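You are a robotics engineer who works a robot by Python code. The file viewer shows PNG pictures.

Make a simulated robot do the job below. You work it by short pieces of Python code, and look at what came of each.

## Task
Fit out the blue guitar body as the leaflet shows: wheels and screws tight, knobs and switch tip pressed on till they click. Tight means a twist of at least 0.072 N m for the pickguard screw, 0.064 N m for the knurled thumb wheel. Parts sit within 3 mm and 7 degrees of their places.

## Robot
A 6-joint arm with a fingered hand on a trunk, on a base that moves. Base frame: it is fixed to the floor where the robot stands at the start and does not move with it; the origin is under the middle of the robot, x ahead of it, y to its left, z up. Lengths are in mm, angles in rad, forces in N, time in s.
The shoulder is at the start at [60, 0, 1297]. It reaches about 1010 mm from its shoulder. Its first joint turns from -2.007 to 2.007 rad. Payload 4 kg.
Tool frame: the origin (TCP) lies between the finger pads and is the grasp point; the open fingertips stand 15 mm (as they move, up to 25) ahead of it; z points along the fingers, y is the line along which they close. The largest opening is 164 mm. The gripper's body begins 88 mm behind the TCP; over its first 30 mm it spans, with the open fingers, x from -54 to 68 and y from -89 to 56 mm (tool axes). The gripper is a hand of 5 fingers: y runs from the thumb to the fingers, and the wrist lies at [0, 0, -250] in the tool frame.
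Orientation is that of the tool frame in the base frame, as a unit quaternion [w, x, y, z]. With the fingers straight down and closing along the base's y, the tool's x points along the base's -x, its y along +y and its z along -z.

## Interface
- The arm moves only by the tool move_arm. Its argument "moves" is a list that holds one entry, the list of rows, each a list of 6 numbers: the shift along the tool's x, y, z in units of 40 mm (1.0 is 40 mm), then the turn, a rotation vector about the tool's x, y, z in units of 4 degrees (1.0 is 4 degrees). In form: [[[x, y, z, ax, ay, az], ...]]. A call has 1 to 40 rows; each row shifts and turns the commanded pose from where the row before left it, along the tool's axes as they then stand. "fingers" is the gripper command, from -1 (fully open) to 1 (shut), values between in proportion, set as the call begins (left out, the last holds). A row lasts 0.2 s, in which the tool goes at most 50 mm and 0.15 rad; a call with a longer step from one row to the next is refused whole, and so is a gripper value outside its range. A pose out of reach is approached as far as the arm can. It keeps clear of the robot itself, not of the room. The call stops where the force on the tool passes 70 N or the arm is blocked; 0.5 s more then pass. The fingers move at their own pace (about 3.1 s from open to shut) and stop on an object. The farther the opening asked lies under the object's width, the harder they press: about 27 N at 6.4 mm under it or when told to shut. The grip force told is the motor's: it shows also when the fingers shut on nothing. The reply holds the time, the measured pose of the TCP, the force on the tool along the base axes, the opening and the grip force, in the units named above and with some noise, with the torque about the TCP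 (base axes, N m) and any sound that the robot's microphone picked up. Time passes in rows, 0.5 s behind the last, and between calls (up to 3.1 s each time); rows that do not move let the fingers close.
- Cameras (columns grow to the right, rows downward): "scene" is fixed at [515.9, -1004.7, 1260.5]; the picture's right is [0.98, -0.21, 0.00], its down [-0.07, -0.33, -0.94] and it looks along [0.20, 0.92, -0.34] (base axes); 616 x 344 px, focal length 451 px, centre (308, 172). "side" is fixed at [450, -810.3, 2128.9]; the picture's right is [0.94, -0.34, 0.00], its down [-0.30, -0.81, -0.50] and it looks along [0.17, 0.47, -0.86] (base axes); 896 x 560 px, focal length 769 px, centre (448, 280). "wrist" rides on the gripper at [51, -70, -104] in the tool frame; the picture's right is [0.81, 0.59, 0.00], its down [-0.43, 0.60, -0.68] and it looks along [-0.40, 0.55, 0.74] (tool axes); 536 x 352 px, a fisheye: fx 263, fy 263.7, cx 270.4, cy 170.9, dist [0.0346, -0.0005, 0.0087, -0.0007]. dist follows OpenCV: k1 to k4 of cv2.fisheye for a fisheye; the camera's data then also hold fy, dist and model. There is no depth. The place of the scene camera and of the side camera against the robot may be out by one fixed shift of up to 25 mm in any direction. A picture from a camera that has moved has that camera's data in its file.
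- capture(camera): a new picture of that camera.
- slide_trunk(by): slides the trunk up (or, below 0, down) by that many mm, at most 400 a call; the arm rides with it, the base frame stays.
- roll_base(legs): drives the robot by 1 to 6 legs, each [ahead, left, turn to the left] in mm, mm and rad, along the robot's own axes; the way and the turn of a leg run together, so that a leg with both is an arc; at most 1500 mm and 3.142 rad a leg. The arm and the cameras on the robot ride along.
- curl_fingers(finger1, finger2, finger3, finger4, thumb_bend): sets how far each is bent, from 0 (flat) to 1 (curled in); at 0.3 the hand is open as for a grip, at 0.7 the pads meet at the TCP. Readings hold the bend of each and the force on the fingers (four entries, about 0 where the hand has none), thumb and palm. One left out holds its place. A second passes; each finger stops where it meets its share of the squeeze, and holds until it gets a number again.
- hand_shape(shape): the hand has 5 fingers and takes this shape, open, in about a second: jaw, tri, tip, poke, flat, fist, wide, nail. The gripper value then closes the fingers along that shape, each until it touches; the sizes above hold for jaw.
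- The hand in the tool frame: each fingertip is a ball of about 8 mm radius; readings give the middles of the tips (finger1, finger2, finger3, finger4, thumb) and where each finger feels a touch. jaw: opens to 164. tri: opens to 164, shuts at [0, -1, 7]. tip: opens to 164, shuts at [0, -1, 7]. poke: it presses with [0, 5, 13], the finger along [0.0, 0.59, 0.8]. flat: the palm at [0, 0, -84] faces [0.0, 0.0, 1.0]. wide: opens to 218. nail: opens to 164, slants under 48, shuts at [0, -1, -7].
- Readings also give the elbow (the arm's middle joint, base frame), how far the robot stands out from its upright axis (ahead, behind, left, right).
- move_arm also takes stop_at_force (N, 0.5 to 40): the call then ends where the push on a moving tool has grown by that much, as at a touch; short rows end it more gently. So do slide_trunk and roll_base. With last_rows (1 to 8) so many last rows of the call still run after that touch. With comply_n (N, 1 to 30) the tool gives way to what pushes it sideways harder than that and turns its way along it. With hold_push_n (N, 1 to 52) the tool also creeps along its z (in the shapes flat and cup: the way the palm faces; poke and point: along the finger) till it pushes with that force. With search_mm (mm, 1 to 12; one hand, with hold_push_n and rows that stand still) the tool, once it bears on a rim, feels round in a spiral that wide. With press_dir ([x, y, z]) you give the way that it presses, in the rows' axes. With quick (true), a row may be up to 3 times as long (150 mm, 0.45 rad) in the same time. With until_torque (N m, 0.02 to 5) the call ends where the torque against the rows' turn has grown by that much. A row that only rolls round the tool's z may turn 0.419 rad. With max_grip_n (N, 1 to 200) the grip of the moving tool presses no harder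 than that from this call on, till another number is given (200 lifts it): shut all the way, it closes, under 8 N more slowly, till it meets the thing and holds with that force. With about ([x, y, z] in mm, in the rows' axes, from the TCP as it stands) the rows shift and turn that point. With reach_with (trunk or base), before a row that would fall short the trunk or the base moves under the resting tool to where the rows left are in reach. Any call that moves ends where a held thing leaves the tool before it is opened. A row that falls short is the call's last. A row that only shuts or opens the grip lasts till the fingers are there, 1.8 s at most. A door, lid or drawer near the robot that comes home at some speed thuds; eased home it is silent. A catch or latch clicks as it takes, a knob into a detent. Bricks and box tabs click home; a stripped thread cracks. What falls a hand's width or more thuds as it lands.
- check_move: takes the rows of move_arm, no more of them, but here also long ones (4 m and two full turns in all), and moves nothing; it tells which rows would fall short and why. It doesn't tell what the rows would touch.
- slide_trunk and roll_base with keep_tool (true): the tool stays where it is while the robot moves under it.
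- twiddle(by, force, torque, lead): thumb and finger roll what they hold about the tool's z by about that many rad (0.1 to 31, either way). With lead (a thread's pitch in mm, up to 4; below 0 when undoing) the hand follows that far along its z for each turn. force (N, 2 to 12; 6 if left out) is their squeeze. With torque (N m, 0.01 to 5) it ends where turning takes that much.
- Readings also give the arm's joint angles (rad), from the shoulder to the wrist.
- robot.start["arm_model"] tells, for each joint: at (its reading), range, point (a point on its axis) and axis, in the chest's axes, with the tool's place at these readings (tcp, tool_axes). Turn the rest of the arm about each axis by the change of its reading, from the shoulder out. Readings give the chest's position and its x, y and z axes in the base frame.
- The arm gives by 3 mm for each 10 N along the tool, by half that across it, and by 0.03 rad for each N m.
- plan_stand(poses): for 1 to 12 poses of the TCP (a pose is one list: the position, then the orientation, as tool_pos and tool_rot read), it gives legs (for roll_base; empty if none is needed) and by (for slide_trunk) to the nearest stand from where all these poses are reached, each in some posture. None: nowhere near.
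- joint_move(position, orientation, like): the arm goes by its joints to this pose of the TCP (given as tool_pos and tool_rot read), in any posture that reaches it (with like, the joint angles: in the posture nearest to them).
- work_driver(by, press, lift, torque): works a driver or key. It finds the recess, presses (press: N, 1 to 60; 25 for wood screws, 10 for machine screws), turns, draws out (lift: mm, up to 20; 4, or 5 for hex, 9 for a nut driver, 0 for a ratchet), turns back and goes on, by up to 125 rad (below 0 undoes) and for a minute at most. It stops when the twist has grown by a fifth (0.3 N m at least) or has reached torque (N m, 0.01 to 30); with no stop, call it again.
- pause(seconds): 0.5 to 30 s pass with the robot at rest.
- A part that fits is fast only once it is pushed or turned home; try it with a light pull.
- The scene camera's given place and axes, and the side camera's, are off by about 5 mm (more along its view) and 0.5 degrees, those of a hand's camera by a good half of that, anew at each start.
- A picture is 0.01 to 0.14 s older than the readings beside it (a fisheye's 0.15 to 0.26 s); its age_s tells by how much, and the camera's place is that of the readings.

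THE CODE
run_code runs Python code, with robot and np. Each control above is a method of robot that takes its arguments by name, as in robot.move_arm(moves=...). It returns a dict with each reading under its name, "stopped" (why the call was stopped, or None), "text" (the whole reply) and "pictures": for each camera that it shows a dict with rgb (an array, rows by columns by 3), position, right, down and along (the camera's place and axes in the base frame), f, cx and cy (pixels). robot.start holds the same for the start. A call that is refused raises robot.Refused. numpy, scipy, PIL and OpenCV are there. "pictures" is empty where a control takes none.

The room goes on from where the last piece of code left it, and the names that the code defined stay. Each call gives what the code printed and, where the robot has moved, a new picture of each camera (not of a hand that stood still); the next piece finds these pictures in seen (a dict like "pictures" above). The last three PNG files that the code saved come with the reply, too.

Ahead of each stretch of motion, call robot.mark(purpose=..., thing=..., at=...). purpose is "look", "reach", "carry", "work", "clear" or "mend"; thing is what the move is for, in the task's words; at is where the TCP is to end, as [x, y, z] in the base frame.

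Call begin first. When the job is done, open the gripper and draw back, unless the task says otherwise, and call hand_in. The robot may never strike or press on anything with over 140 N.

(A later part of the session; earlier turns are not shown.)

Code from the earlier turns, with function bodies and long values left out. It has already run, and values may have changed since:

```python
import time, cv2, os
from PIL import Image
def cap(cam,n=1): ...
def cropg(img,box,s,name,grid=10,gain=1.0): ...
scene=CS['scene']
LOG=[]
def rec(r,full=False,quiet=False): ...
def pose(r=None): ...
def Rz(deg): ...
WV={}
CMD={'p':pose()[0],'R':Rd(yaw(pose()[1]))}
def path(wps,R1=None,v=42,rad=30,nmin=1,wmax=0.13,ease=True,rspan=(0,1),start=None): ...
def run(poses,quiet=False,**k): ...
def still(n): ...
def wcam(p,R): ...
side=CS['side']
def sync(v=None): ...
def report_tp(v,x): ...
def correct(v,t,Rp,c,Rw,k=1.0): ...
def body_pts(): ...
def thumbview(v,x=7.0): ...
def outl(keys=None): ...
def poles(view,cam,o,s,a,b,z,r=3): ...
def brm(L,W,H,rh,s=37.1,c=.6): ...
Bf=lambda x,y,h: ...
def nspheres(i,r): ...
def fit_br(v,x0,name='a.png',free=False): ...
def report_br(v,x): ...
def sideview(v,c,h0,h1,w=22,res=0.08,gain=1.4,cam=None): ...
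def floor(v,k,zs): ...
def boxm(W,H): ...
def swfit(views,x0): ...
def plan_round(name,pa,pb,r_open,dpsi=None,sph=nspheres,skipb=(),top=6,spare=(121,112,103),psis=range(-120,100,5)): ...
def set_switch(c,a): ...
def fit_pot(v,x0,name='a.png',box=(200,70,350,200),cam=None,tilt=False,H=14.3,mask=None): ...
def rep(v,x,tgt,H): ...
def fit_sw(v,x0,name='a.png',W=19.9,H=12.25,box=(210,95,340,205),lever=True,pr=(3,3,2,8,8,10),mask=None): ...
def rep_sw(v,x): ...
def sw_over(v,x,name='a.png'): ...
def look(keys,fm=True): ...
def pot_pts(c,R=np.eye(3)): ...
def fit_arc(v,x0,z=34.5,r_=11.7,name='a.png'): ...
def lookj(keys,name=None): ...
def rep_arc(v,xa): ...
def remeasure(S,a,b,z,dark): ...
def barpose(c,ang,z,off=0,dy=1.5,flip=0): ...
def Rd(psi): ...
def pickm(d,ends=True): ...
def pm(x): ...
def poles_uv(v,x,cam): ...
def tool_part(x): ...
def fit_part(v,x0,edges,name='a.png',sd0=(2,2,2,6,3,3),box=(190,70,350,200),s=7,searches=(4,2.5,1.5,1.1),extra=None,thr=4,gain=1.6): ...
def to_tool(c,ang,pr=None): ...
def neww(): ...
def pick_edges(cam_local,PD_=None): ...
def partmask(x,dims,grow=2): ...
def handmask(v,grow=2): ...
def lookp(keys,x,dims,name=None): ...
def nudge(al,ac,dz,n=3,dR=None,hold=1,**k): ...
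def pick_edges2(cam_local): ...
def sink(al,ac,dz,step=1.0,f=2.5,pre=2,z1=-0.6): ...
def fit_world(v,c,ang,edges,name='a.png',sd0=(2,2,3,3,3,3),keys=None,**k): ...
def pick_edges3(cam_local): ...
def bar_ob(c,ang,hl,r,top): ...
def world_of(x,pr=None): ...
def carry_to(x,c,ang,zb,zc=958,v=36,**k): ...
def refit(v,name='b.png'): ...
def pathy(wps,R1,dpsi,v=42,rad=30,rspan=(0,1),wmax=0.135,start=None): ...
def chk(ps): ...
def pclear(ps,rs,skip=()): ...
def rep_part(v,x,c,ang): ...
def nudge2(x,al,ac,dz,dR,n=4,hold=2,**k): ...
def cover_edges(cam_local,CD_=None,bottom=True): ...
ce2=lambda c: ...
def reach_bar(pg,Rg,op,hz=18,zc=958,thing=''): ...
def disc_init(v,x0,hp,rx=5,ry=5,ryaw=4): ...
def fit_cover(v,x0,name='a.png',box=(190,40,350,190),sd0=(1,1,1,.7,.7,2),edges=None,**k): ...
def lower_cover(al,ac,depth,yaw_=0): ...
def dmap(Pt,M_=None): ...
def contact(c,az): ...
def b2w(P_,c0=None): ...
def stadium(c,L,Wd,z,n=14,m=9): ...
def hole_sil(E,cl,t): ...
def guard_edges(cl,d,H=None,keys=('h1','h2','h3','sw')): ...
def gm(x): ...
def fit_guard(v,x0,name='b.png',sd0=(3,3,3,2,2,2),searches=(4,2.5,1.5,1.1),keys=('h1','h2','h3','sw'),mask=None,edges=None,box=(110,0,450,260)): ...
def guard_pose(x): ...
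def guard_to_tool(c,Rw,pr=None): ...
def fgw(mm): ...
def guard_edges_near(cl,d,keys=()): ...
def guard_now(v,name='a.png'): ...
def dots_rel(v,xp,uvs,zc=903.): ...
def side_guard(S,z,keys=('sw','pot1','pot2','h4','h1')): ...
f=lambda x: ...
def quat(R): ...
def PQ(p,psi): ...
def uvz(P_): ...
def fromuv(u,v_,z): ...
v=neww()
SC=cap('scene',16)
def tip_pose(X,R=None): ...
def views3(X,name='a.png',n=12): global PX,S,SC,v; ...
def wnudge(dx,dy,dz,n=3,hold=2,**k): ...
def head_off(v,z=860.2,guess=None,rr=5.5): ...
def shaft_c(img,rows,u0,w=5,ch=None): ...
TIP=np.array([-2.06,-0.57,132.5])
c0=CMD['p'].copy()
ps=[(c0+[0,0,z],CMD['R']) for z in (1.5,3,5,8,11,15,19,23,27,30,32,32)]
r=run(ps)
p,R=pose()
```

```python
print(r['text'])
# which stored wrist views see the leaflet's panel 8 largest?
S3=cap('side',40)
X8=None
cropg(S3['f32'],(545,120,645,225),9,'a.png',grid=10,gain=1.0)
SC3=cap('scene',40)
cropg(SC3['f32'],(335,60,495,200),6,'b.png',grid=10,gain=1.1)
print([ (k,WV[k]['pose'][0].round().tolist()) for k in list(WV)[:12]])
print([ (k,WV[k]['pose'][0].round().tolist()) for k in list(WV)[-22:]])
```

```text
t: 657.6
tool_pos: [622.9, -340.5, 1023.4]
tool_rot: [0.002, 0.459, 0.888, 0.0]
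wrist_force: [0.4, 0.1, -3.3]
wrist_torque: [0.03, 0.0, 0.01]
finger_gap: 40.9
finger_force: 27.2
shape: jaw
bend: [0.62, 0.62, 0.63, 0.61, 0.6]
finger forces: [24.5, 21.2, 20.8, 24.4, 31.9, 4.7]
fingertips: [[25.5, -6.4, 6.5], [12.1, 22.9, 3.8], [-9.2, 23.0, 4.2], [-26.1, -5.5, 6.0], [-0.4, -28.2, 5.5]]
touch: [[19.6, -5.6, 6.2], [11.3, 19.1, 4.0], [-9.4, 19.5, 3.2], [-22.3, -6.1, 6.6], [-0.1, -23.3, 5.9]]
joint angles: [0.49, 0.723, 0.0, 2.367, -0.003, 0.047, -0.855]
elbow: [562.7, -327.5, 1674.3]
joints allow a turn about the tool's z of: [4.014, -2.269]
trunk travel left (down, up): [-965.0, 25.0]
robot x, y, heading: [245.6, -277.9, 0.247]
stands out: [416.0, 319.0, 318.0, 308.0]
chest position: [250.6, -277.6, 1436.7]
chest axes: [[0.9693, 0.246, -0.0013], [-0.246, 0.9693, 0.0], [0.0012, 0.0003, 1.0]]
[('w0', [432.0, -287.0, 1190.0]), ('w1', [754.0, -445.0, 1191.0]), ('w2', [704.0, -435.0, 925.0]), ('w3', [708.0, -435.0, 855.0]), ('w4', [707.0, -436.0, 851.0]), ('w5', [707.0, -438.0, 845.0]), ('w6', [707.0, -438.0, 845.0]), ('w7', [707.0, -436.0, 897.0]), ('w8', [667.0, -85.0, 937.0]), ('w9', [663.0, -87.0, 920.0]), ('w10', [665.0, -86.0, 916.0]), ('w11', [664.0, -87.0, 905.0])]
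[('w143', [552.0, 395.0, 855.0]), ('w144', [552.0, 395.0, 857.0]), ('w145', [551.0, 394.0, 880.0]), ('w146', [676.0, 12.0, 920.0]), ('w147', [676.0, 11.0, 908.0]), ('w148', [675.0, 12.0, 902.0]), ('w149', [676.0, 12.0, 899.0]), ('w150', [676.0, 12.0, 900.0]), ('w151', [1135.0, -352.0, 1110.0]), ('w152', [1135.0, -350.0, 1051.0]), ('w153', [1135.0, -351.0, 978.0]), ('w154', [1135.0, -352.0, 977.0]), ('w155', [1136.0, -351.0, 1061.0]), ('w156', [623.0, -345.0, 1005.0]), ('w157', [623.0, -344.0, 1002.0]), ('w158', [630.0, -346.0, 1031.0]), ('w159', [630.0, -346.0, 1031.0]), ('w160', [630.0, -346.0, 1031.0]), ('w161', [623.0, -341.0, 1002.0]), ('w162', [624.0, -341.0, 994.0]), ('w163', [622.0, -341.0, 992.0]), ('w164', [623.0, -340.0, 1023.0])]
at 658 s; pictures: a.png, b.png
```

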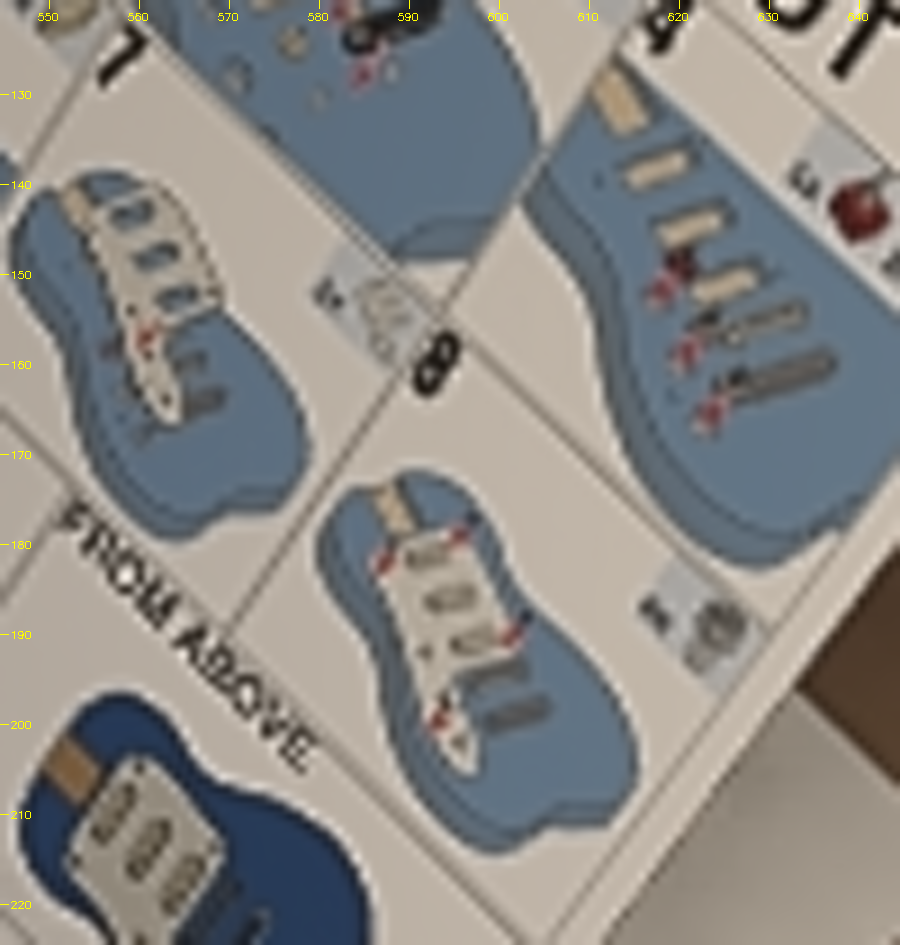

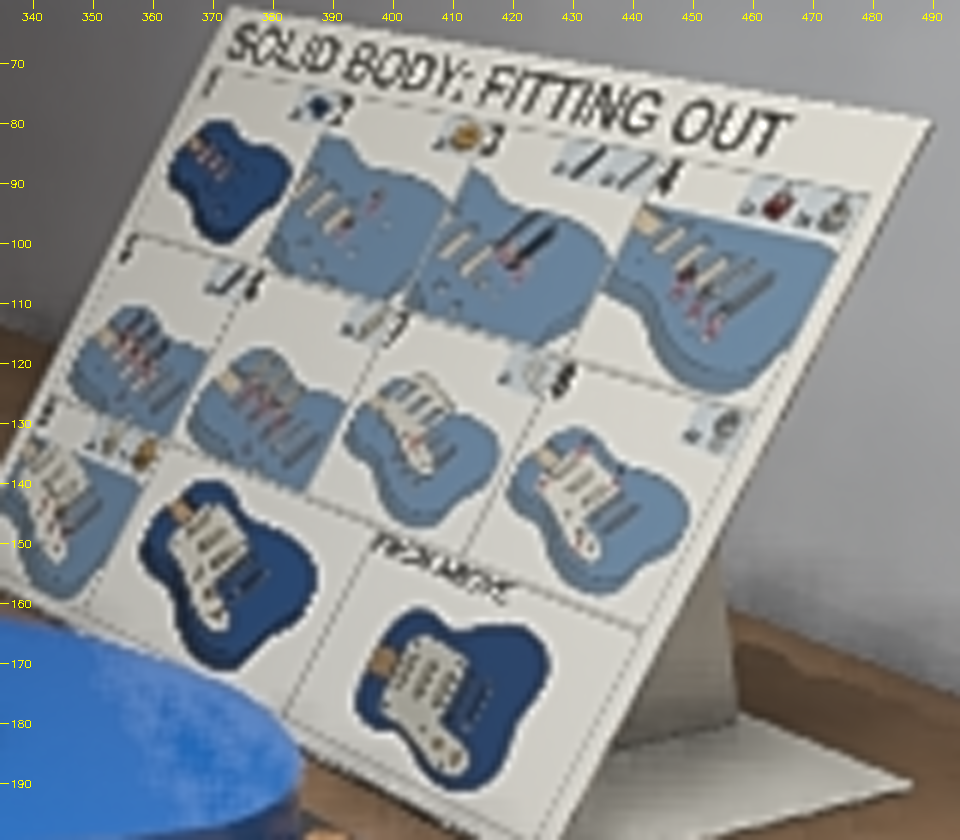

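```python
am=robot.start['arm_model']; print(am)
print(robot.start.get('chest position'),robot.start.get('chest axes'))
for uv in ([240,180],[303,310],[160,400]):
    d=side.ray(np.array(uv,float))
    for z in (1300,1400): print(uv,z,(side.c+d*(z-side.c[2])/d[2]).round())
for L in LOG:
    pass
print([ (L['t'],L['chest position'][2],L['robot x, y, heading']) for i,L in enumerate(LOG) if i==0 or ('chest position' in L and 'chest position' in LOG[i-1] and (abs(L['chest position'][2]-LOG[i-1]['chest position'][2])>5 or L['robot x, y, heading']!=LOG[i-1]['robot x, y, heading']))][:40])
```

```text
{'at': [0.65886, 0.21153, 0.0, 1.95163, -0.00017, 0.97843, -2.22948], 'range': [[-1.95477, 1.95477], [-0.31416, 2.70526], [0.0, 0.0], [0.03491, 2.56563], [-2.86234, 2.86234], [-1.41372, 1.41372], [-3.00197, 3.00197]], 'point': [[59.0, 0.1, -99.6], [58.9, 0.1, 0.4], [76.4, -13.5, 103.9], [147.3, -68.5, 337.2], [249.4, -147.5, 297.4], [429.8, -287.2, 144.1], [429.9, -287.2, 74.1]], 'axis': [[0.0009, -0.0001, -1.0], [0.6122, 0.7907, 0.0005], [0.0, 0.0, 0.0], [0.6122, 0.7907, 0.0005], [0.6565, -0.5079, -0.5577], [0.6121, 0.7908, 0.0004], [0.0008, -0.0002, -1.0]], 'slides': [False, False, False, False, False, False, False], 'tcp': [430.0, -287.2, -105.9], 'tool_axes': [[-1.0, 0.0001, -0.0008], [0.0001, 1.0, -0.0002], [0.0008, -0.0002, -1.0]]}
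[0.8, 0.6, 1295.7] [[1.0, 0.0, -0.0009], [0.0, 1.0, 0.0001], [0.0009, -0.0001, 1.0]]
[240, 180] 1300 [ 405. -135. 1300.]
[240, 180] 1400 [ 410. -218. 1400.]
[303, 310] 1300 [ 434. -352. 1300.]
[303, 310] 1400 [ 435. -408. 1400.]
[160, 400] 1300 [ 254. -408. 1300.]
[160, 400] 1400 [ 278. -457. 1400.]
[(2.8, 1296.7, [265.0, -274.8, 0.251]), (3.7, 1296.7, [265.1, -274.8, 0.251]), (7.4, 1296.7, [265.0, -274.8, 0.251]), (27.4, 1296.3, [265.1, -274.8, 0.251]), (29.4, 1296.3, [265.0, -274.8, 0.251]), (53.1, 1296.8, [265.1, -274.8, 0.251]), (61.7, 1296.6, [265.0, -274.8, 0.251]), (67.3, 1297.8, [265.1, -274.8, 0.251]), (69.1, 1297.8, [265.0, -274.8, 0.251]), (70.3, 1297.8, [265.1, -274.8, 0.251]), (71.3, 1296.3, [265.0, -274.8, 0.251]), (74.3, 1296.3, [265.1, -274.8, 0.251]), (78.9, 1296.3, [265.0, -274.8, 0.251]), (80.2, 1296.3, [265.1, -274.8, 0.251]), (87.4, 1297.1, [265.0, -274.8, 0.251]), (88.7, 1297.1, [265.1, -274.8, 0.251]), (92.3, 1297.0, [265.1, -274.9, 0.251]), (92.8, 1297.1, [265.0, -274.9, 0.251]), (93.1, 1297.1, [265.0, -274.8, 0.251]), (94.0, 1297.1, [265.0, -274.7, 0.251]), (96.7, 1297.2, [265.0, -274.8, 0.251]), (97.2, 1297.1, [265.1, -274.8, 0.251]), (100.9, 1297.1, [265.0, -274.8, 0.251]), (123.6, 1297.1, [265.1, -274.8, 0.251]), (125.0, 1297.1, [265.0, -274.8, 0.251]), (145.8, 1297.4, [265.1, -274.8, 0.251]), (148.2, 1297.5, [265.0, -274.8, 0.251]), (154.8, 1297.5, [265.1, -274.8, 0.251]), (158.2, 1297.4, [265.2, -274.8, 0.251]), (163.0, 1296.8, [265.0, -274.8, 0.251]), (164.3, 1296.8, [265.1, -274.8, 0.251]), (167.7, 1297.2, [265.2, -274.8, 0.251]), (171.4, 1297.0, [265.0, -274.8, 0.251]), (172.7, 1297.0, [265.1, -274.8, 0.251]), (176.1, 1297.0, [265.2, -274.8, 0.251]), (180.1, 1297.0, [265.0, -274.8, 0.251]), (181.3, 1297.0, [265.1, -274.8, 0.251]), (184.9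, 1297.7, [265.2, -274.8, 0.251]), (188.7, 1296.8, [265.0, -274.8, 0.251]), (190.5, 1296.8, [265.1, -274.8, 0.251])]
at 658 s; pictures: none, as the robot has not moved
```

```python
robot.mark(purpose='mend',thing='pickguard screw 1',at=list(map(float,pose()[0])))
r=robot.roll_base(legs=[[-75,150,0]],keep_tool=True); rec(r); sync()
print(r['text'])
p,R=pose(); print('tip',p+R@TIP)
views3(p+R@TIP+[0,0,-12])
d_,xh=head_off(v,guess=[624.4,-342.5])
```

```text
{'t': 661.5, 'tool_pos': [624.3, -343.7, 1022.9], 'tool_rot': [0.002, 0.458, 0.889, 0.0], 'wrist_force': [0.3, -0.5, -3.3], 'wrist_torque': [-0.01, 0.01, -0.01], 'finger_gap': 41.0, 'finger_force': 27.0, 'stopped': None}
   >> ['touch: [[19.7, -5.8, 5.8], [11.5, 18.3, 4.2], [-9.1, 17.8, 4.1], [-22.5, -5.2, 6.1], [-0.2, -24.9, 6.0]]']
t: 661.5
tool_pos: [624.3, -343.7, 1022.9]
tool_rot: [0.002, 0.458, 0.889, 0.0]
wrist_force: [0.3, -0.5, -3.3]
wrist_torque: [-0.01, 0.01, -0.01]
finger_gap: 41.0
finger_force: 27.0
shape: jaw
bend: [0.62, 0.62, 0.63, 0.61, 0.6]
finger forces: [25.7, 20.6, 20.3, 25.2, 31.6, 4.5]
fingertips: [[25.5, -6.4, 6.5], [12.1, 22.9, 3.8], [-9.2, 23.0, 4.2], [-26.1, -5.5, 6.0], [-0.4, -28.2, 5.5]]
touch: [[19.7, -5.8, 5.8], [11.5, 18.3, 4.2], [-9.1, 17.8, 4.1], [-22.5, -5.2, 6.1], [-0.2, -24.9, 6.0]]
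joint angles: [0.698, 0.855, 0.0, 1.929, 0.002, 0.353, -1.066]
elbow: [458.5, -262.5, 1637.3]
trunk travel left (down, up): [-965.0, 25.0]
robot x, y, heading: [140.0, -152.1, 0.251]
stands out: [492.0, 351.0, 314.0, 373.0]
chest position: [142.0, -153.8, 1436.9]
chest axes: [[0.9689, 0.2475, -0.0016], [-0.2475, 0.9689, 0.0007], [0.0017, -0.0003, 1.0]]
tip [ 625.5  -345.95  890.41]
panels [((254, 42), 14), ((277, 225), 16), ((439, 370), 16)] [   0  396  752 1108]
head [ 626.41 -344.08    4.  ] [0.11 0.07 0.06] rms 0.14 tip-head [-0.91 -1.87 29.01] lag [0. 0. 0.]
at 662 s; pictures: scene, wrist, side, a.png
```

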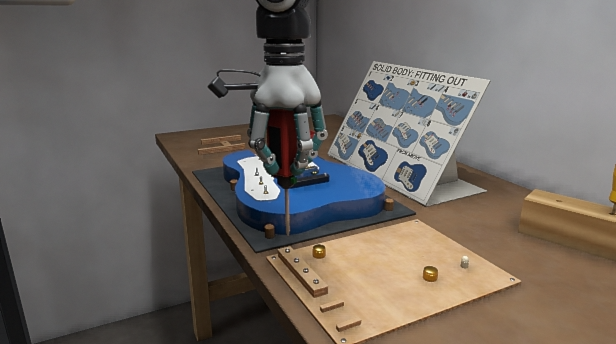

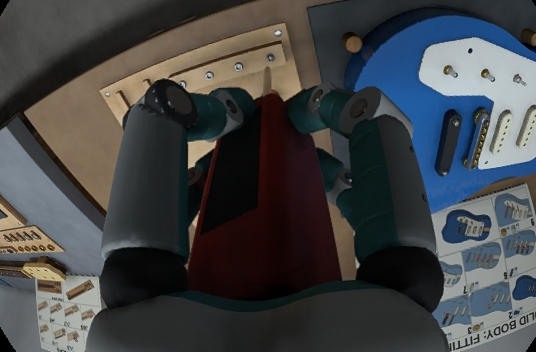

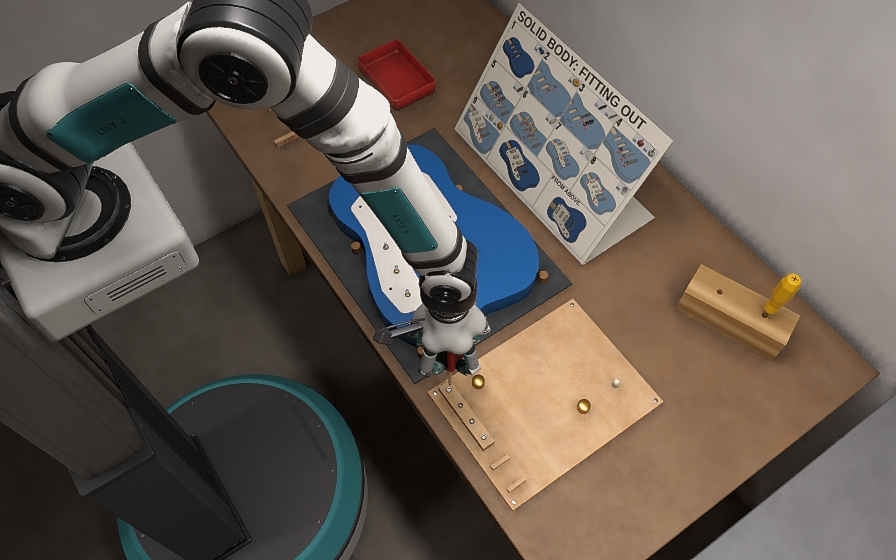

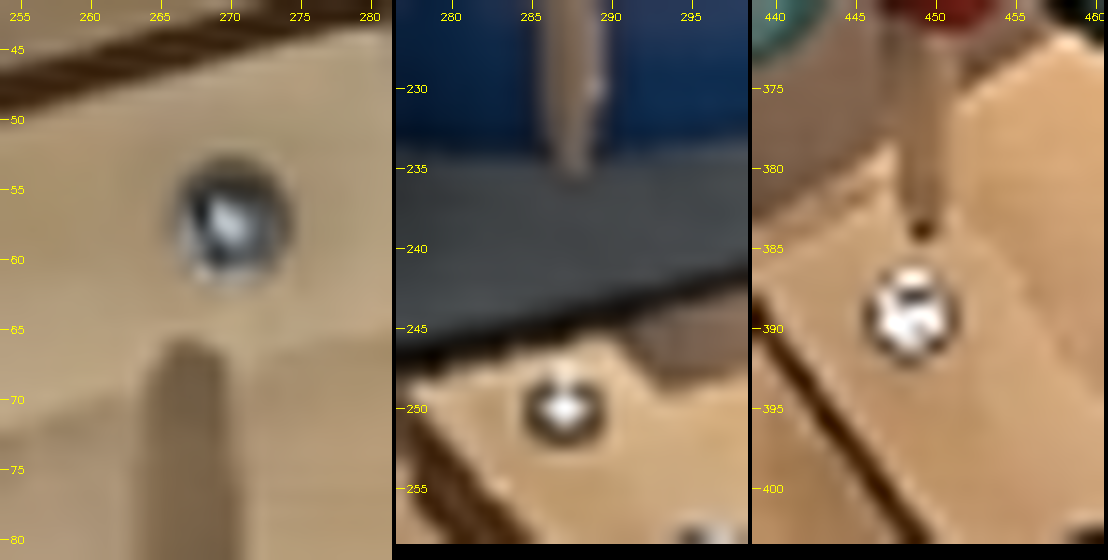

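```python
SS=[np.array([625.0,-343.0,861]),np.array([633.4,-376.0,861]),np.array([642.0,-408.8,861]),np.array([650.8,-441.9,861])]
c_=[]
for k,q in WV.items():
    c=wcam(*q['pose'])
    for j,X in enumerate(SS):
        uv=c.proj(X); d=np.linalg.norm(X-c.c)
        if 14<uv[0]<520 and 14<uv[1]<270 and (X-c.c)@q['pose'][1]@np.array([-.4,.55,.74])>0.4*d: c_.append((d,k,j,uv))
c_.sort(key=lambda t:t[0])
out=[]
for d,k,j,uv in c_[:24]:
    x0,y0=int(uv[0])-13,int(uv[1])-13
    im=cropg(WV[k]['f32'],(x0,y0,x0+26,y0+26),7,None,grid=0,gain=1.1); cv2.putText(im,'%s s%d %d'%(k,j+1,d),(2,12),0,.4,(0,255,0),1); out.append(im)
Image.fromarray(np.vstack([np.hstack(out[i:i+6]) for i in range(0,24,6)])).save('a.png')
Image.fromarray(np.clip(WV['w151']['f32']*1.3,0,255).astype(np.uint8)).resize((1072,704),Image.BICUBIC).save('b.png')
```

```text
at 662 s; pictures: a.png, b.png
```

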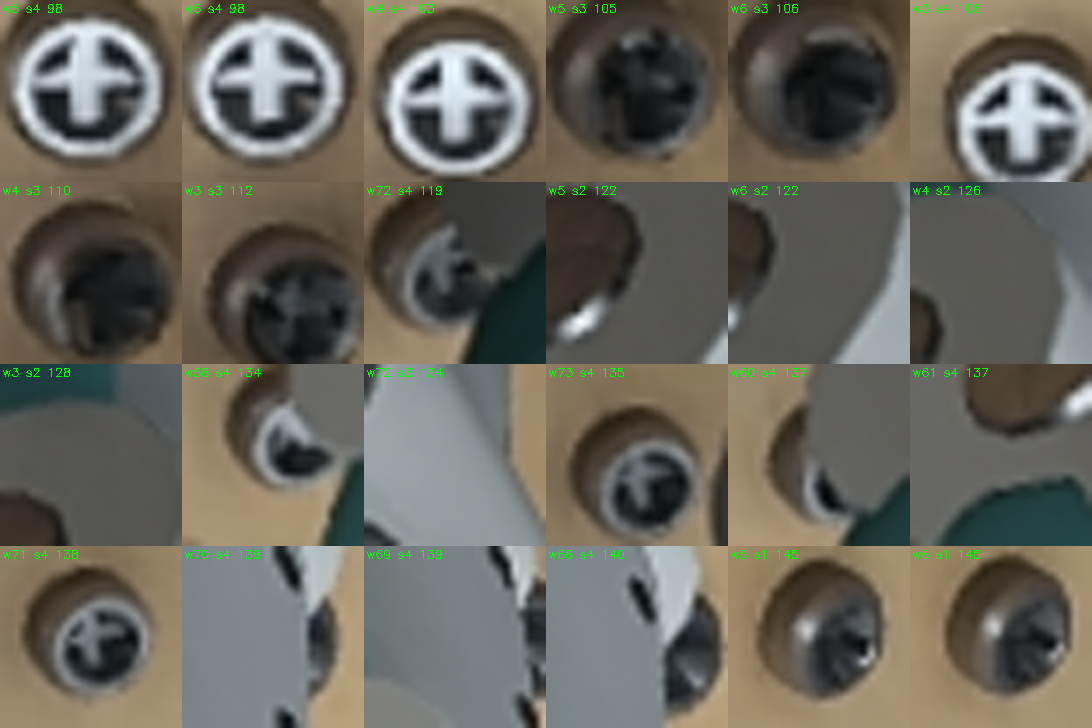

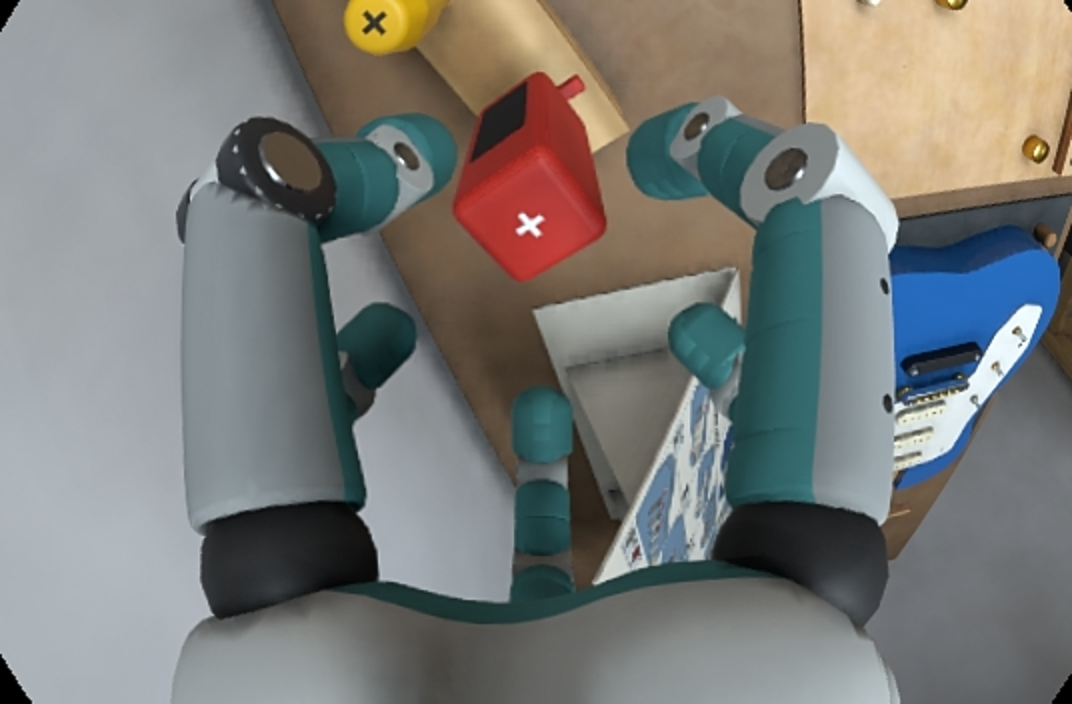

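```python
def lat_fit(img,cam,P0,dirv,zs,w=5):
    """mean offset (px, along image u) of the shaft's middle from the projected line"""
    o=[]
    for z in zs:
        uv=cam.proj(P0+dirv*z); y=int(round(uv[1])); u0=int(round(uv[0]))
        s_=shaft_c(img,[y],u0,w)[0]; o.append((z,s_[1]-uv[0],s_[2]))
    return np.array(o)
T_=p+R@TIP
print(lat_fit(WV[v]['f32'],wcam(p,R),T_,-R[:,2],range(6,50,6),7))
print(lat_fit(SC['f32'],scene,T_,-R[:,2],range(8,76,8),4))
print('head in scene pred',scene.proj(np.r_[xh[:2],860.5]),'seen 287.05')
```

```text
[[ 6.   -1.49  5.79]
 [12.   -1.38  6.04]
 [18.   -1.21  6.53]
 [24.   -1.26  7.83]
 [30.   -0.95  7.63]
 [36.   -0.97  7.73]
 [42.   -1.15  8.23]
 [48.   -1.15  8.38]]
[[ 8.   -0.81  3.18]
 [16.   -0.46  3.93]
 [24.   -0.92  4.13]
 [32.    0.04  2.68]
 [40.   -0.56  3.15]
 [48.   -0.91  4.  ]
 [56.   -0.87  4.06]
 [64.   -0.8   4.04]
 [72.   -1.18  3.41]]
head in scene pred [288.72 251.25] seen 287.05
at 662 s; pictures: none, as the robot has not moved
```

```python
TIP=np.array([-3.4,-0.85,132.5]); RS=Rd(-55)
tgt=tip_pose([xh[0],xh[1],861.4+4],RS)
robot.mark(purpose='reach',thing='pickguard screw 1',at=list(map(float,tgt)))
ps=path([tgt+[0,0,8],tgt],RS,v=8,rspan=(0,.7))
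r=run(ps+[ps[-1]])
p,R=pose()
views3(np.r_[xh[:2],864])
d_,xh=head_off(v,guess=xh)
T_=p+R@TIP
print(lat_fit(WV[v]['f32'],wcam(p,R),T_,-R[:,2],range(12,50,12),7)[:,1], lat_fit(SC['f32'],scene,T_,-R[:,2],range(16,76,12),4)[:,1],scene.proj(np.r_[xh[:2],860.5]))
```

```text
{'t': 663.8, 'tool_pos': [624.3, -340.2, 999.4], 'tool_rot': [0.002, 0.463, 0.886, 0.001], 'wrist_force': [0.0, 0.1, -3.5], 'wrist_torque': [0.02, -0.04, -0.01], 'finger_gap': 40.9, 'finger_force': 26.4, 'stopped': None}
   >> ['touch: [[20.8, -6.4, 6.3], [12.0, 17.4, 5.4], [-10.1, 18.4, 5.7], [-22.4, -6.3, 6.0], [0.0, -23.9, 6.0]]', "joints allow a turn about the tool's z of: [4.014, -1.92]"]
   err [-0.86  0.61  1.5 ] [-0.   -0.26 -0.18] tips [[25.1, -6.8, 6.1], [11.2, 22.8, 5.1], [-9.2, 23.0, 4.2], [-26.1, -5.5, 6.0], [-0.4, -28.2, 5.5]] ff [26.5, 20.3, 20.1, 25.7, 32.3, 3.9]
panels [((252, 46), 14), ((277, 232), 16), ((439, 372), 16)] [   0  396  752 1108]
head [ 626.   -342.73    3.9 ] [0.12 0.08 0.06] rms 0.26 tip-head [ 0.14 -0.75  5.51] lag [-0.86  0.61  1.5 ]
[-0.13  0.01  0.24  0.4 ] [-0.62 -0.9  -0.68 -0.32 -0.16] [288.34 250.88]
at 664 s; pictures: scene, wrist, side, a.png
```

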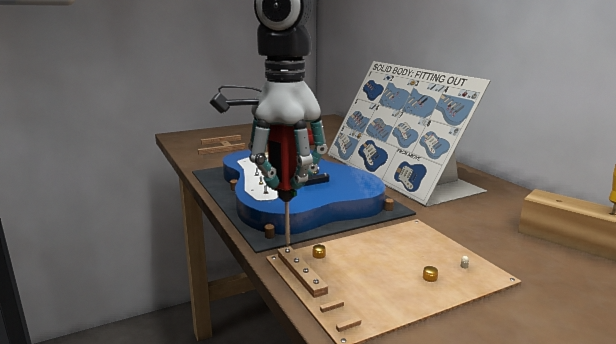

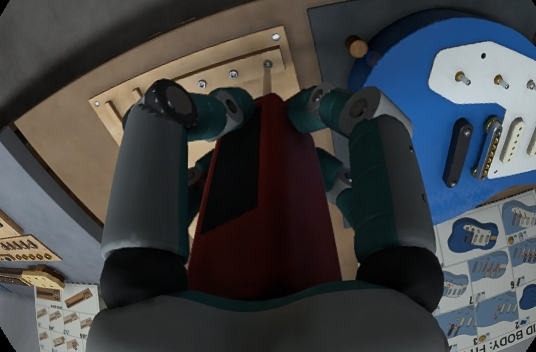

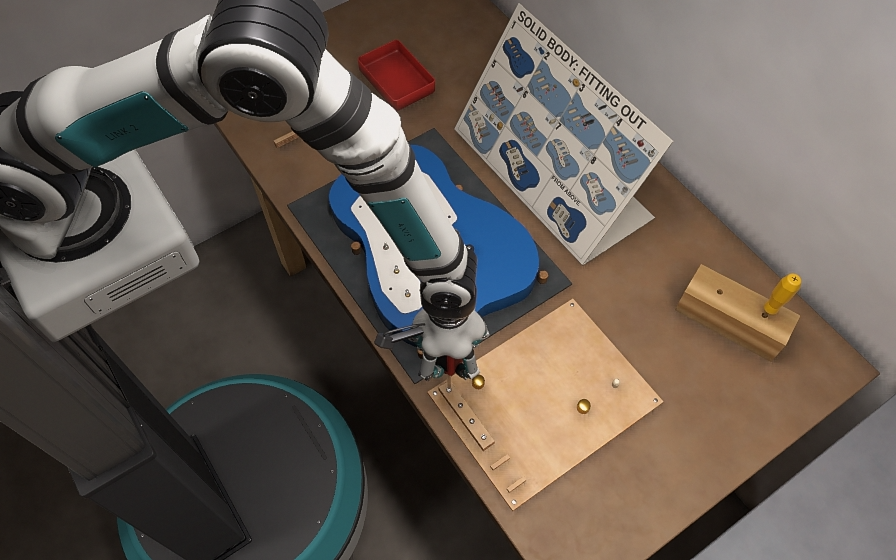

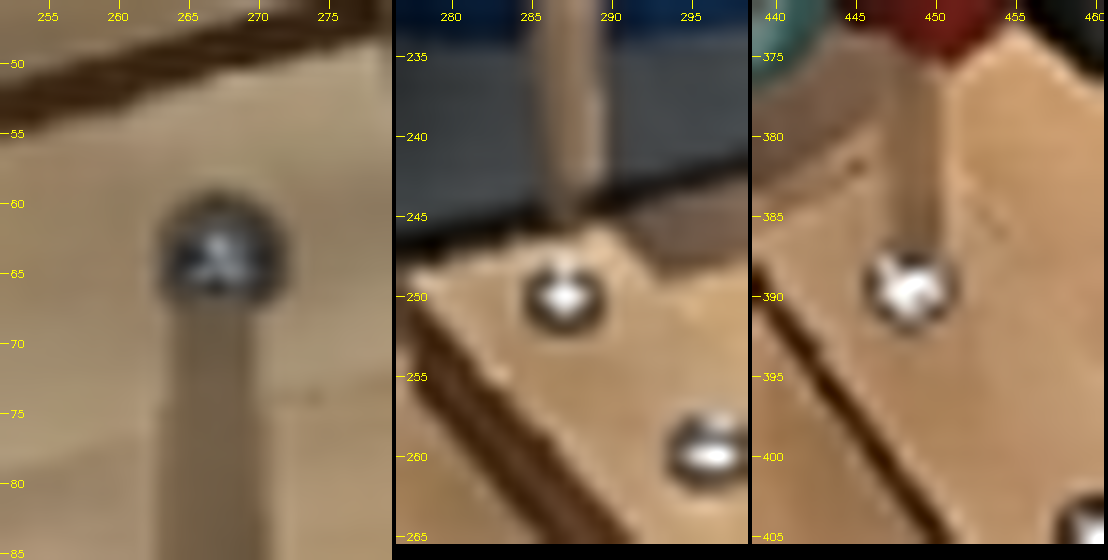

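```python
c0=CMD['p'].copy()
ps=[(c0+[-0.9*min(1,(i+1)/2),1.0*min(1,(i+1)/2),-(i+1)*1.0],RS) for i in range(9)]
robot.mark(purpose='work',thing='pickguard screw 1',at=list(map(float,ps[-1][0])))
r=run(ps,stop_at_force=3)
print('tip',pose()[0]+pose()[1]@TIP)
def roll_about(deg,n,hold=0,**k):
    X=CMD['p']+CMD['R']@TIP; Ra=CMD['R'].copy(); ps=[(CMD['p'].copy(),Ra)]*hold
    for i in range(n):
        Ri=Rz(np.radians(deg)*(i+1)/n)@Ra; ps.append((X-Ri@TIP,Ri))
    r=run(ps+[ps[-1]],**k); CMD['R']=ps[-1][1]; return r
print(Rz(0.1))
```

```text
{'t': 665.3, 'tool_pos': [622.3, -338.1, 994.6], 'tool_rot': [0.002, 0.463, 0.886, 0.001], 'wrist_force': [-0.5, -1.3, -2.7], 'wrist_torque': [0.0, 0.0, 0.02], 'finger_gap': 40.9, 'finger_force': 27.3, 'stopped': "stopped in row 5: the force on the tool changed by as much as was asked; the commanded pose now lies on the row's line, as far along as the tool got"}
   >> ['touch: [[19.7, -6.5, 5.8], [11.8, 17.9, 4.6], [-11.1, 17.7, 4.7], [-22.1, -7.8, 6.5], [0.3, -23.7, 6.7]]', "joints allow a turn about the tool's z of: [4.014, -1.92]", "stopped in row 5: the force on the tool changed by as much as was asked; the commanded pose now lies on the row's line, as far along as the tool got"]
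   err [0. 0. 0.] [-0.   -0.26 -0.18] tips [[25.1, -6.8, 6.1], [11.2, 22.8, 5.1], [-9.2, 23.0, 4.2], [-26.1, -5.5, 6.0], [-0.4, -28.2, 5.5]] ff [26.3, 20.7, 19.7, 25.9, 33.4, 3.8]
tip [ 624.14 -341.39  862.11]
[[ 1. -0.  0.]
 [ 0.  1.  0.]
 [ 0.  0.  1.]]
at 665 s; pictures: scene, wrist, side
```

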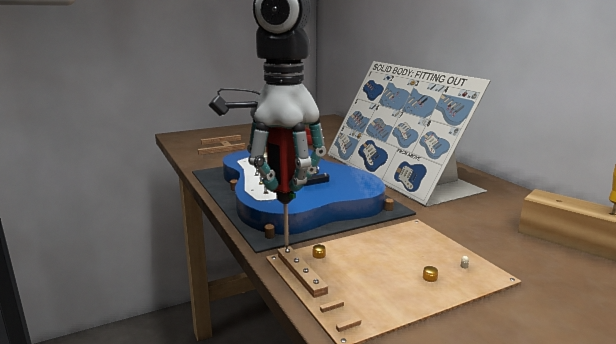

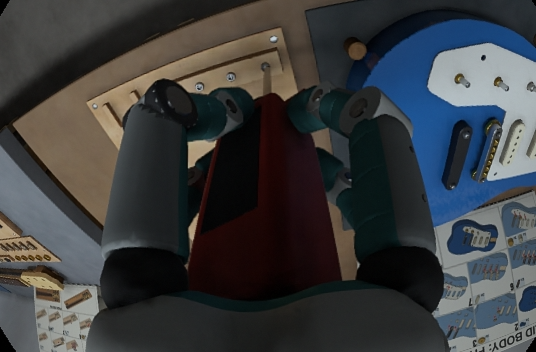

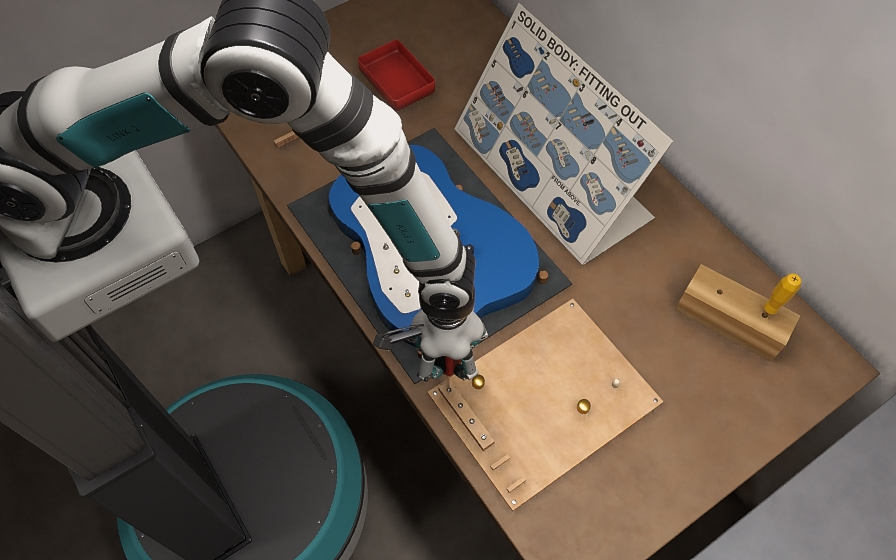

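```python
def roll_about(deg,n,hold=0,shift=(0,0),**k):
    X=CMD['p']+CMD['R']@TIP; Ra=CMD['R'].copy(); sh=np.r_[shift,0.]; ps=[(CMD['p']+sh*(i+1)/hold,Ra) for i in range(hold)]
    for i in range(n):
        Ri=Rz(deg*(i+1)/n)@Ra; ps.append((X+sh-Ri@TIP,Ri))
    r=run(ps+[ps[-1]],**k); CMD['R']=ps[-1][1]; return r
print(Rz(90))
views3(np.r_[xh[:2],864]); d_,xh=head_off(v,guess=xh)
```

```text
[[ 0. -1.  0.]
 [ 1.  0.  0.]
 [ 0.  0.  1.]]
panels [((251, 50), 14), ((277, 232), 16), ((438, 371), 16)] [   0  396  752 1108]
head [ 624.83 -342.65    4.43] [0.11 0.07 0.07] rms 0.21 tip-head [-0.69  1.27  0.71] lag [0. 0. 0.]
at 665 s; pictures: a.png
```

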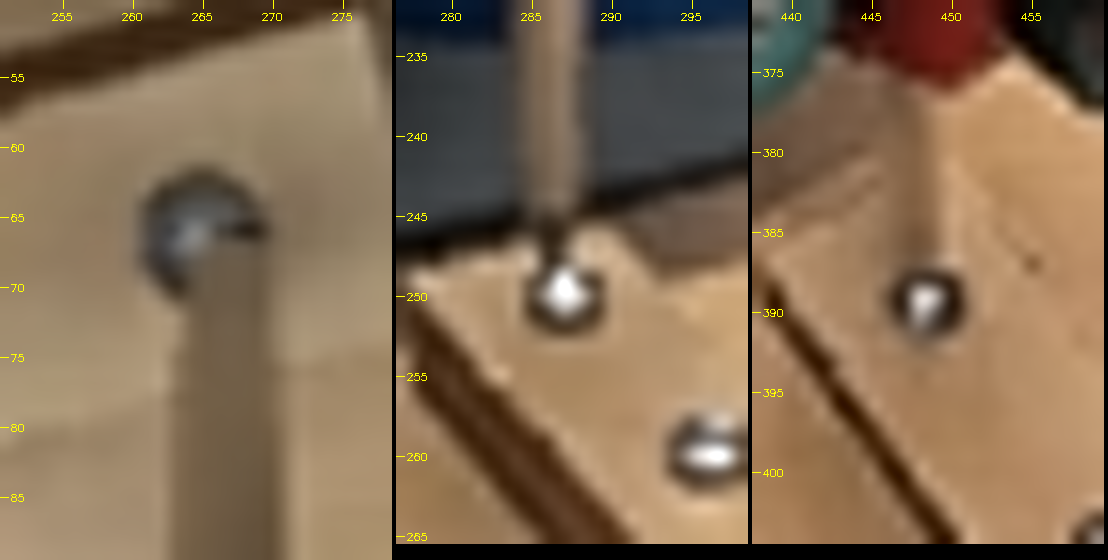

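```python
CMD['R']=RS
r=roll_about(45,9,hold=3,shift=(1.1,-1.4),hold_push_n=7)
p,R=pose(); print('tip',p+R@TIP)
views3(np.r_[xh[:2],864])
```

```text
{'t': 668.1, 'tool_pos': [623.8, -340.6, 991.8], 'tool_rot': [-0.003, 0.088, 0.996, -0.003], 'wrist_force': [-0.2, 0.2, 3.3], 'wrist_torque': [-0.03, 0.0, 0.0], 'finger_gap': 40.8, 'finger_force': 27.4, 'stopped': None}
   >> ['touch: [[19.9, -6.6, 7.1], [11.9, 18.1, 4.6], [-10.4, 19.0, 3.9], [-21.4, -7.2, 5.5], [-0.6, -24.2, 6.1]]', "joints allow a turn about the tool's z of: [4.887, -1.047]"]
   err [0. 0. 0.] [-0.15  0.48 44.9 ] tips [[25.1, -6.8, 6.1], [11.6, 22.5, 3.9], [-9.8, 22.7, 4.6], [-25.6, -7.0, 5.2], [-0.4, -28.2, 5.5]] ff [26.8, 20.1, 20.4, 26.0, 34.6, 4.9]
tip [ 626.14 -342.76  859.29]
panels [((253, 48), 14), ((276, 232), 16), ((438, 372), 16)] [   0  396  752 1108]
at 672 s; pictures: scene, wrist, side, a.png
```

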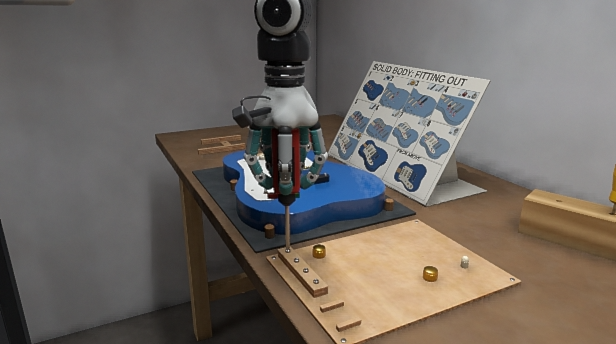

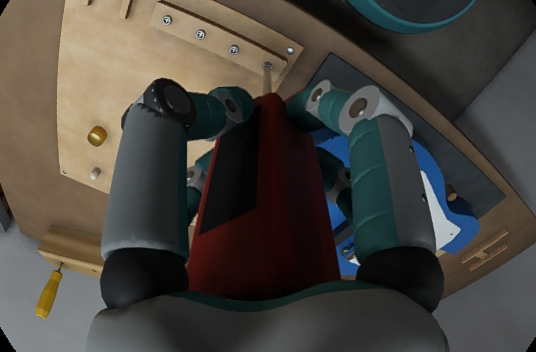

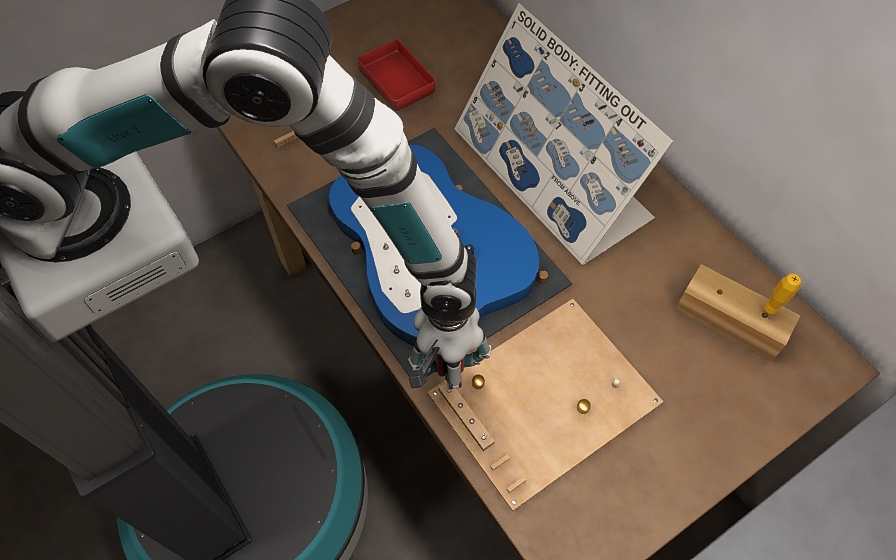

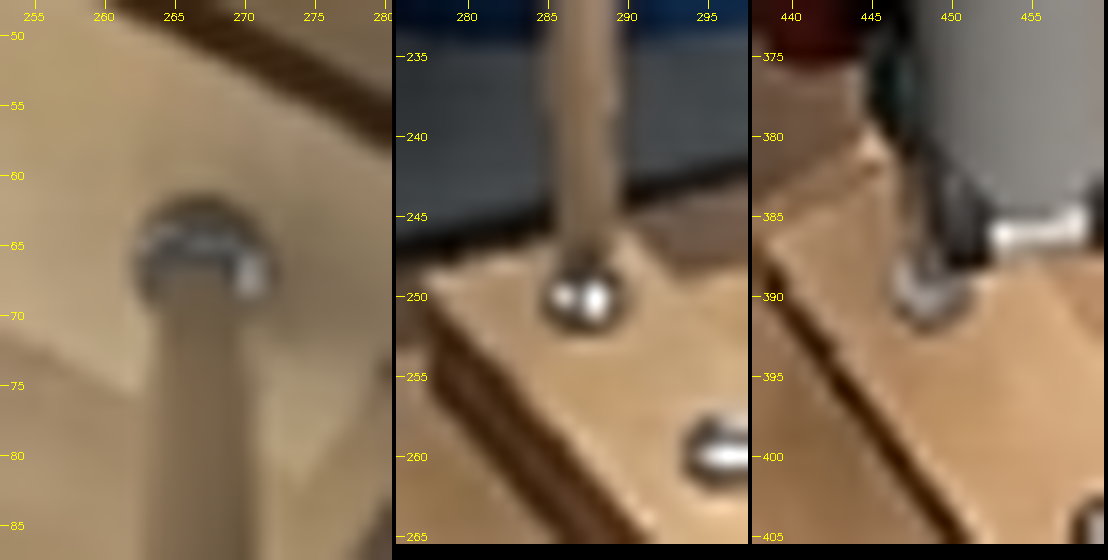

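```python
r=roll_about(45,9,hold_push_n=7)
p,R=pose(); print('tip',p+R@TIP)
views3(np.r_[xh[:2],864])
```

```text
{'t': 677.8, 'tool_pos': [622.9, -342.9, 992.1], 'tool_rot': [-0.002, -0.3, 0.954, -0.002], 'wrist_force': [0.5, 0.1, 3.6], 'wrist_torque': [0.0, 0.03, 0.04], 'finger_gap': 41.5, 'finger_force': 27.5, 'stopped': None}
   >> ['touch: [[19.8, -6.8, 6.1], [13.3, 17.0, 4.8], [-9.6, 17.5, 5.6], [-21.9, -6.9, 5.7], [-0.3, -24.2, 5.8]]', "joints allow a turn about the tool's z of: [5.585, -0.349]"]
   err [0. 0. 0.] [-0.21  0.25 44.91] tips [[25.1, -6.8, 6.1], [13.0, 22.1, 5.2], [-9.6, 23.6, 5.7], [-25.6, -7.0, 5.2], [-0.4, -28.4, 6.3]] ff [27.7, 18.1, 17.6, 27.3, 34.3, 4.4]
tip [ 625.83 -342.32  859.59]
panels [((254, 48), 14), ((276, 232), 16), ((438, 372), 16)] [   0  396  752 1108]
at 683 s; pictures: scene, wrist, side, a.png
```

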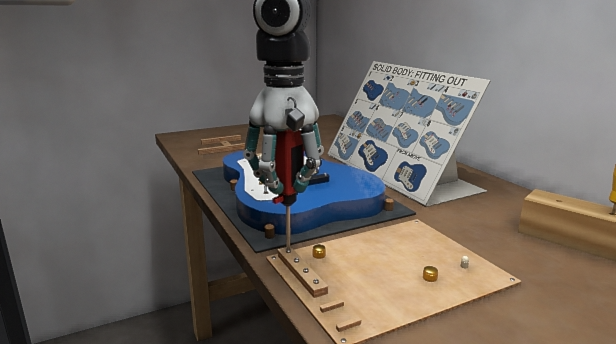

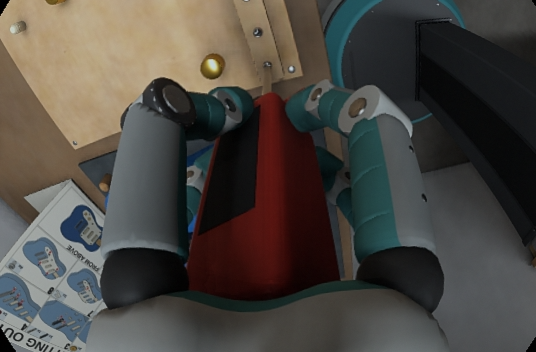

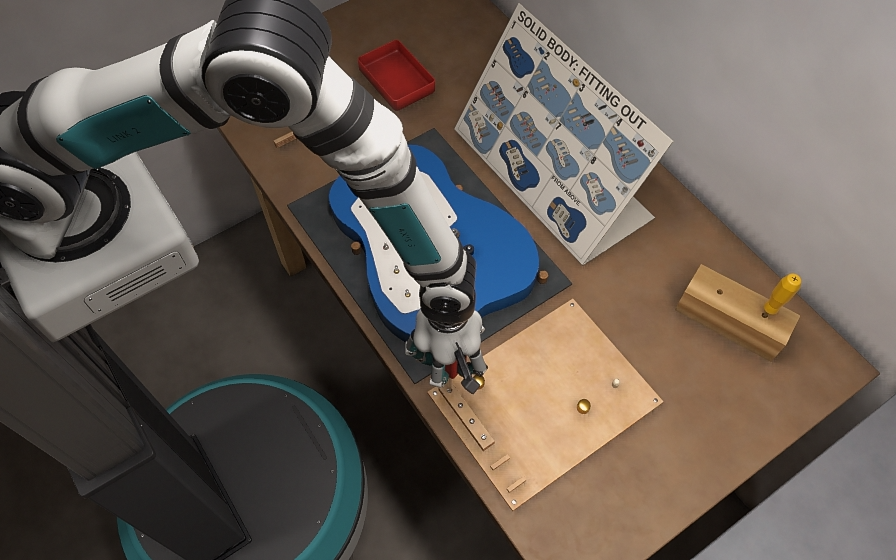

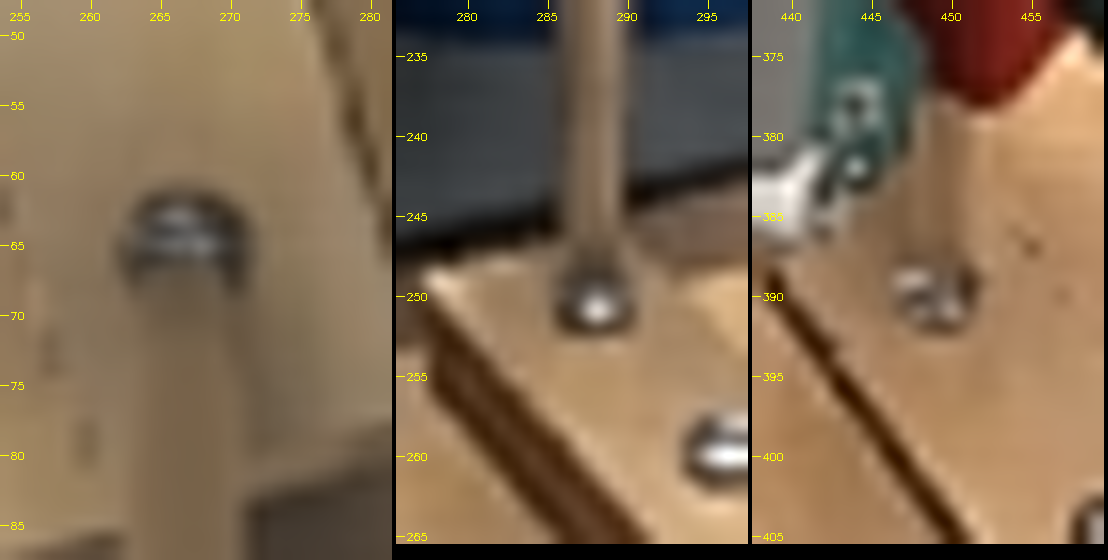

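```python
c0=CMD['p'].copy()
ps=[(c0+[0,0,z],CMD['R']) for z in (1,2,3,4,5,6.5,8,8)]
robot.mark(purpose='carry',thing='pickguard screw 1',at=list(map(float,ps[-1][0])))
r=run(ps)
p,R=pose(); print('tip',p+R@TIP)
views3(np.r_[xh[:2],866])
```

```text
{'t': 684.7, 'tool_pos': [621.5, -342.2, 998.0], 'tool_rot': [-0.001, -0.3, 0.954, -0.002], 'wrist_force': [-0.4, -0.3, -4.2], 'wrist_torque': [0.02, -0.03, -0.01], 'finger_gap': 41.9, 'finger_force': 27.3, 'stopped': None}
   >> ['touch: [[19.1, -7.4, 6.2], [14.0, 16.9, 5.3], [-10.1, 18.3, 4.7], [-21.9, -7.4, 6.4], [-0.8, -24.0, 5.8]]', "joints allow a turn about the tool's z of: [5.585, -0.349]"]
   err [-1.4  0.7 -2.1] [-0.25  0.04 -0.09] tips [[25.1, -6.8, 6.1], [13.0, 22.1, 5.2], [-9.6, 23.6, 5.7], [-25.6, -7.0, 5.2], [-0.4, -28.4, 6.3]] ff [27.8, 17.2, 16.4, 27.2, 34.2, 3.4]
tip [ 624.68 -341.54  865.49]
panels [((252, 46), 14), ((276, 231), 16), ((438, 371), 16)] [   0  396  752 1108]
at 685 s; pictures: scene, wrist, side, a.png
```

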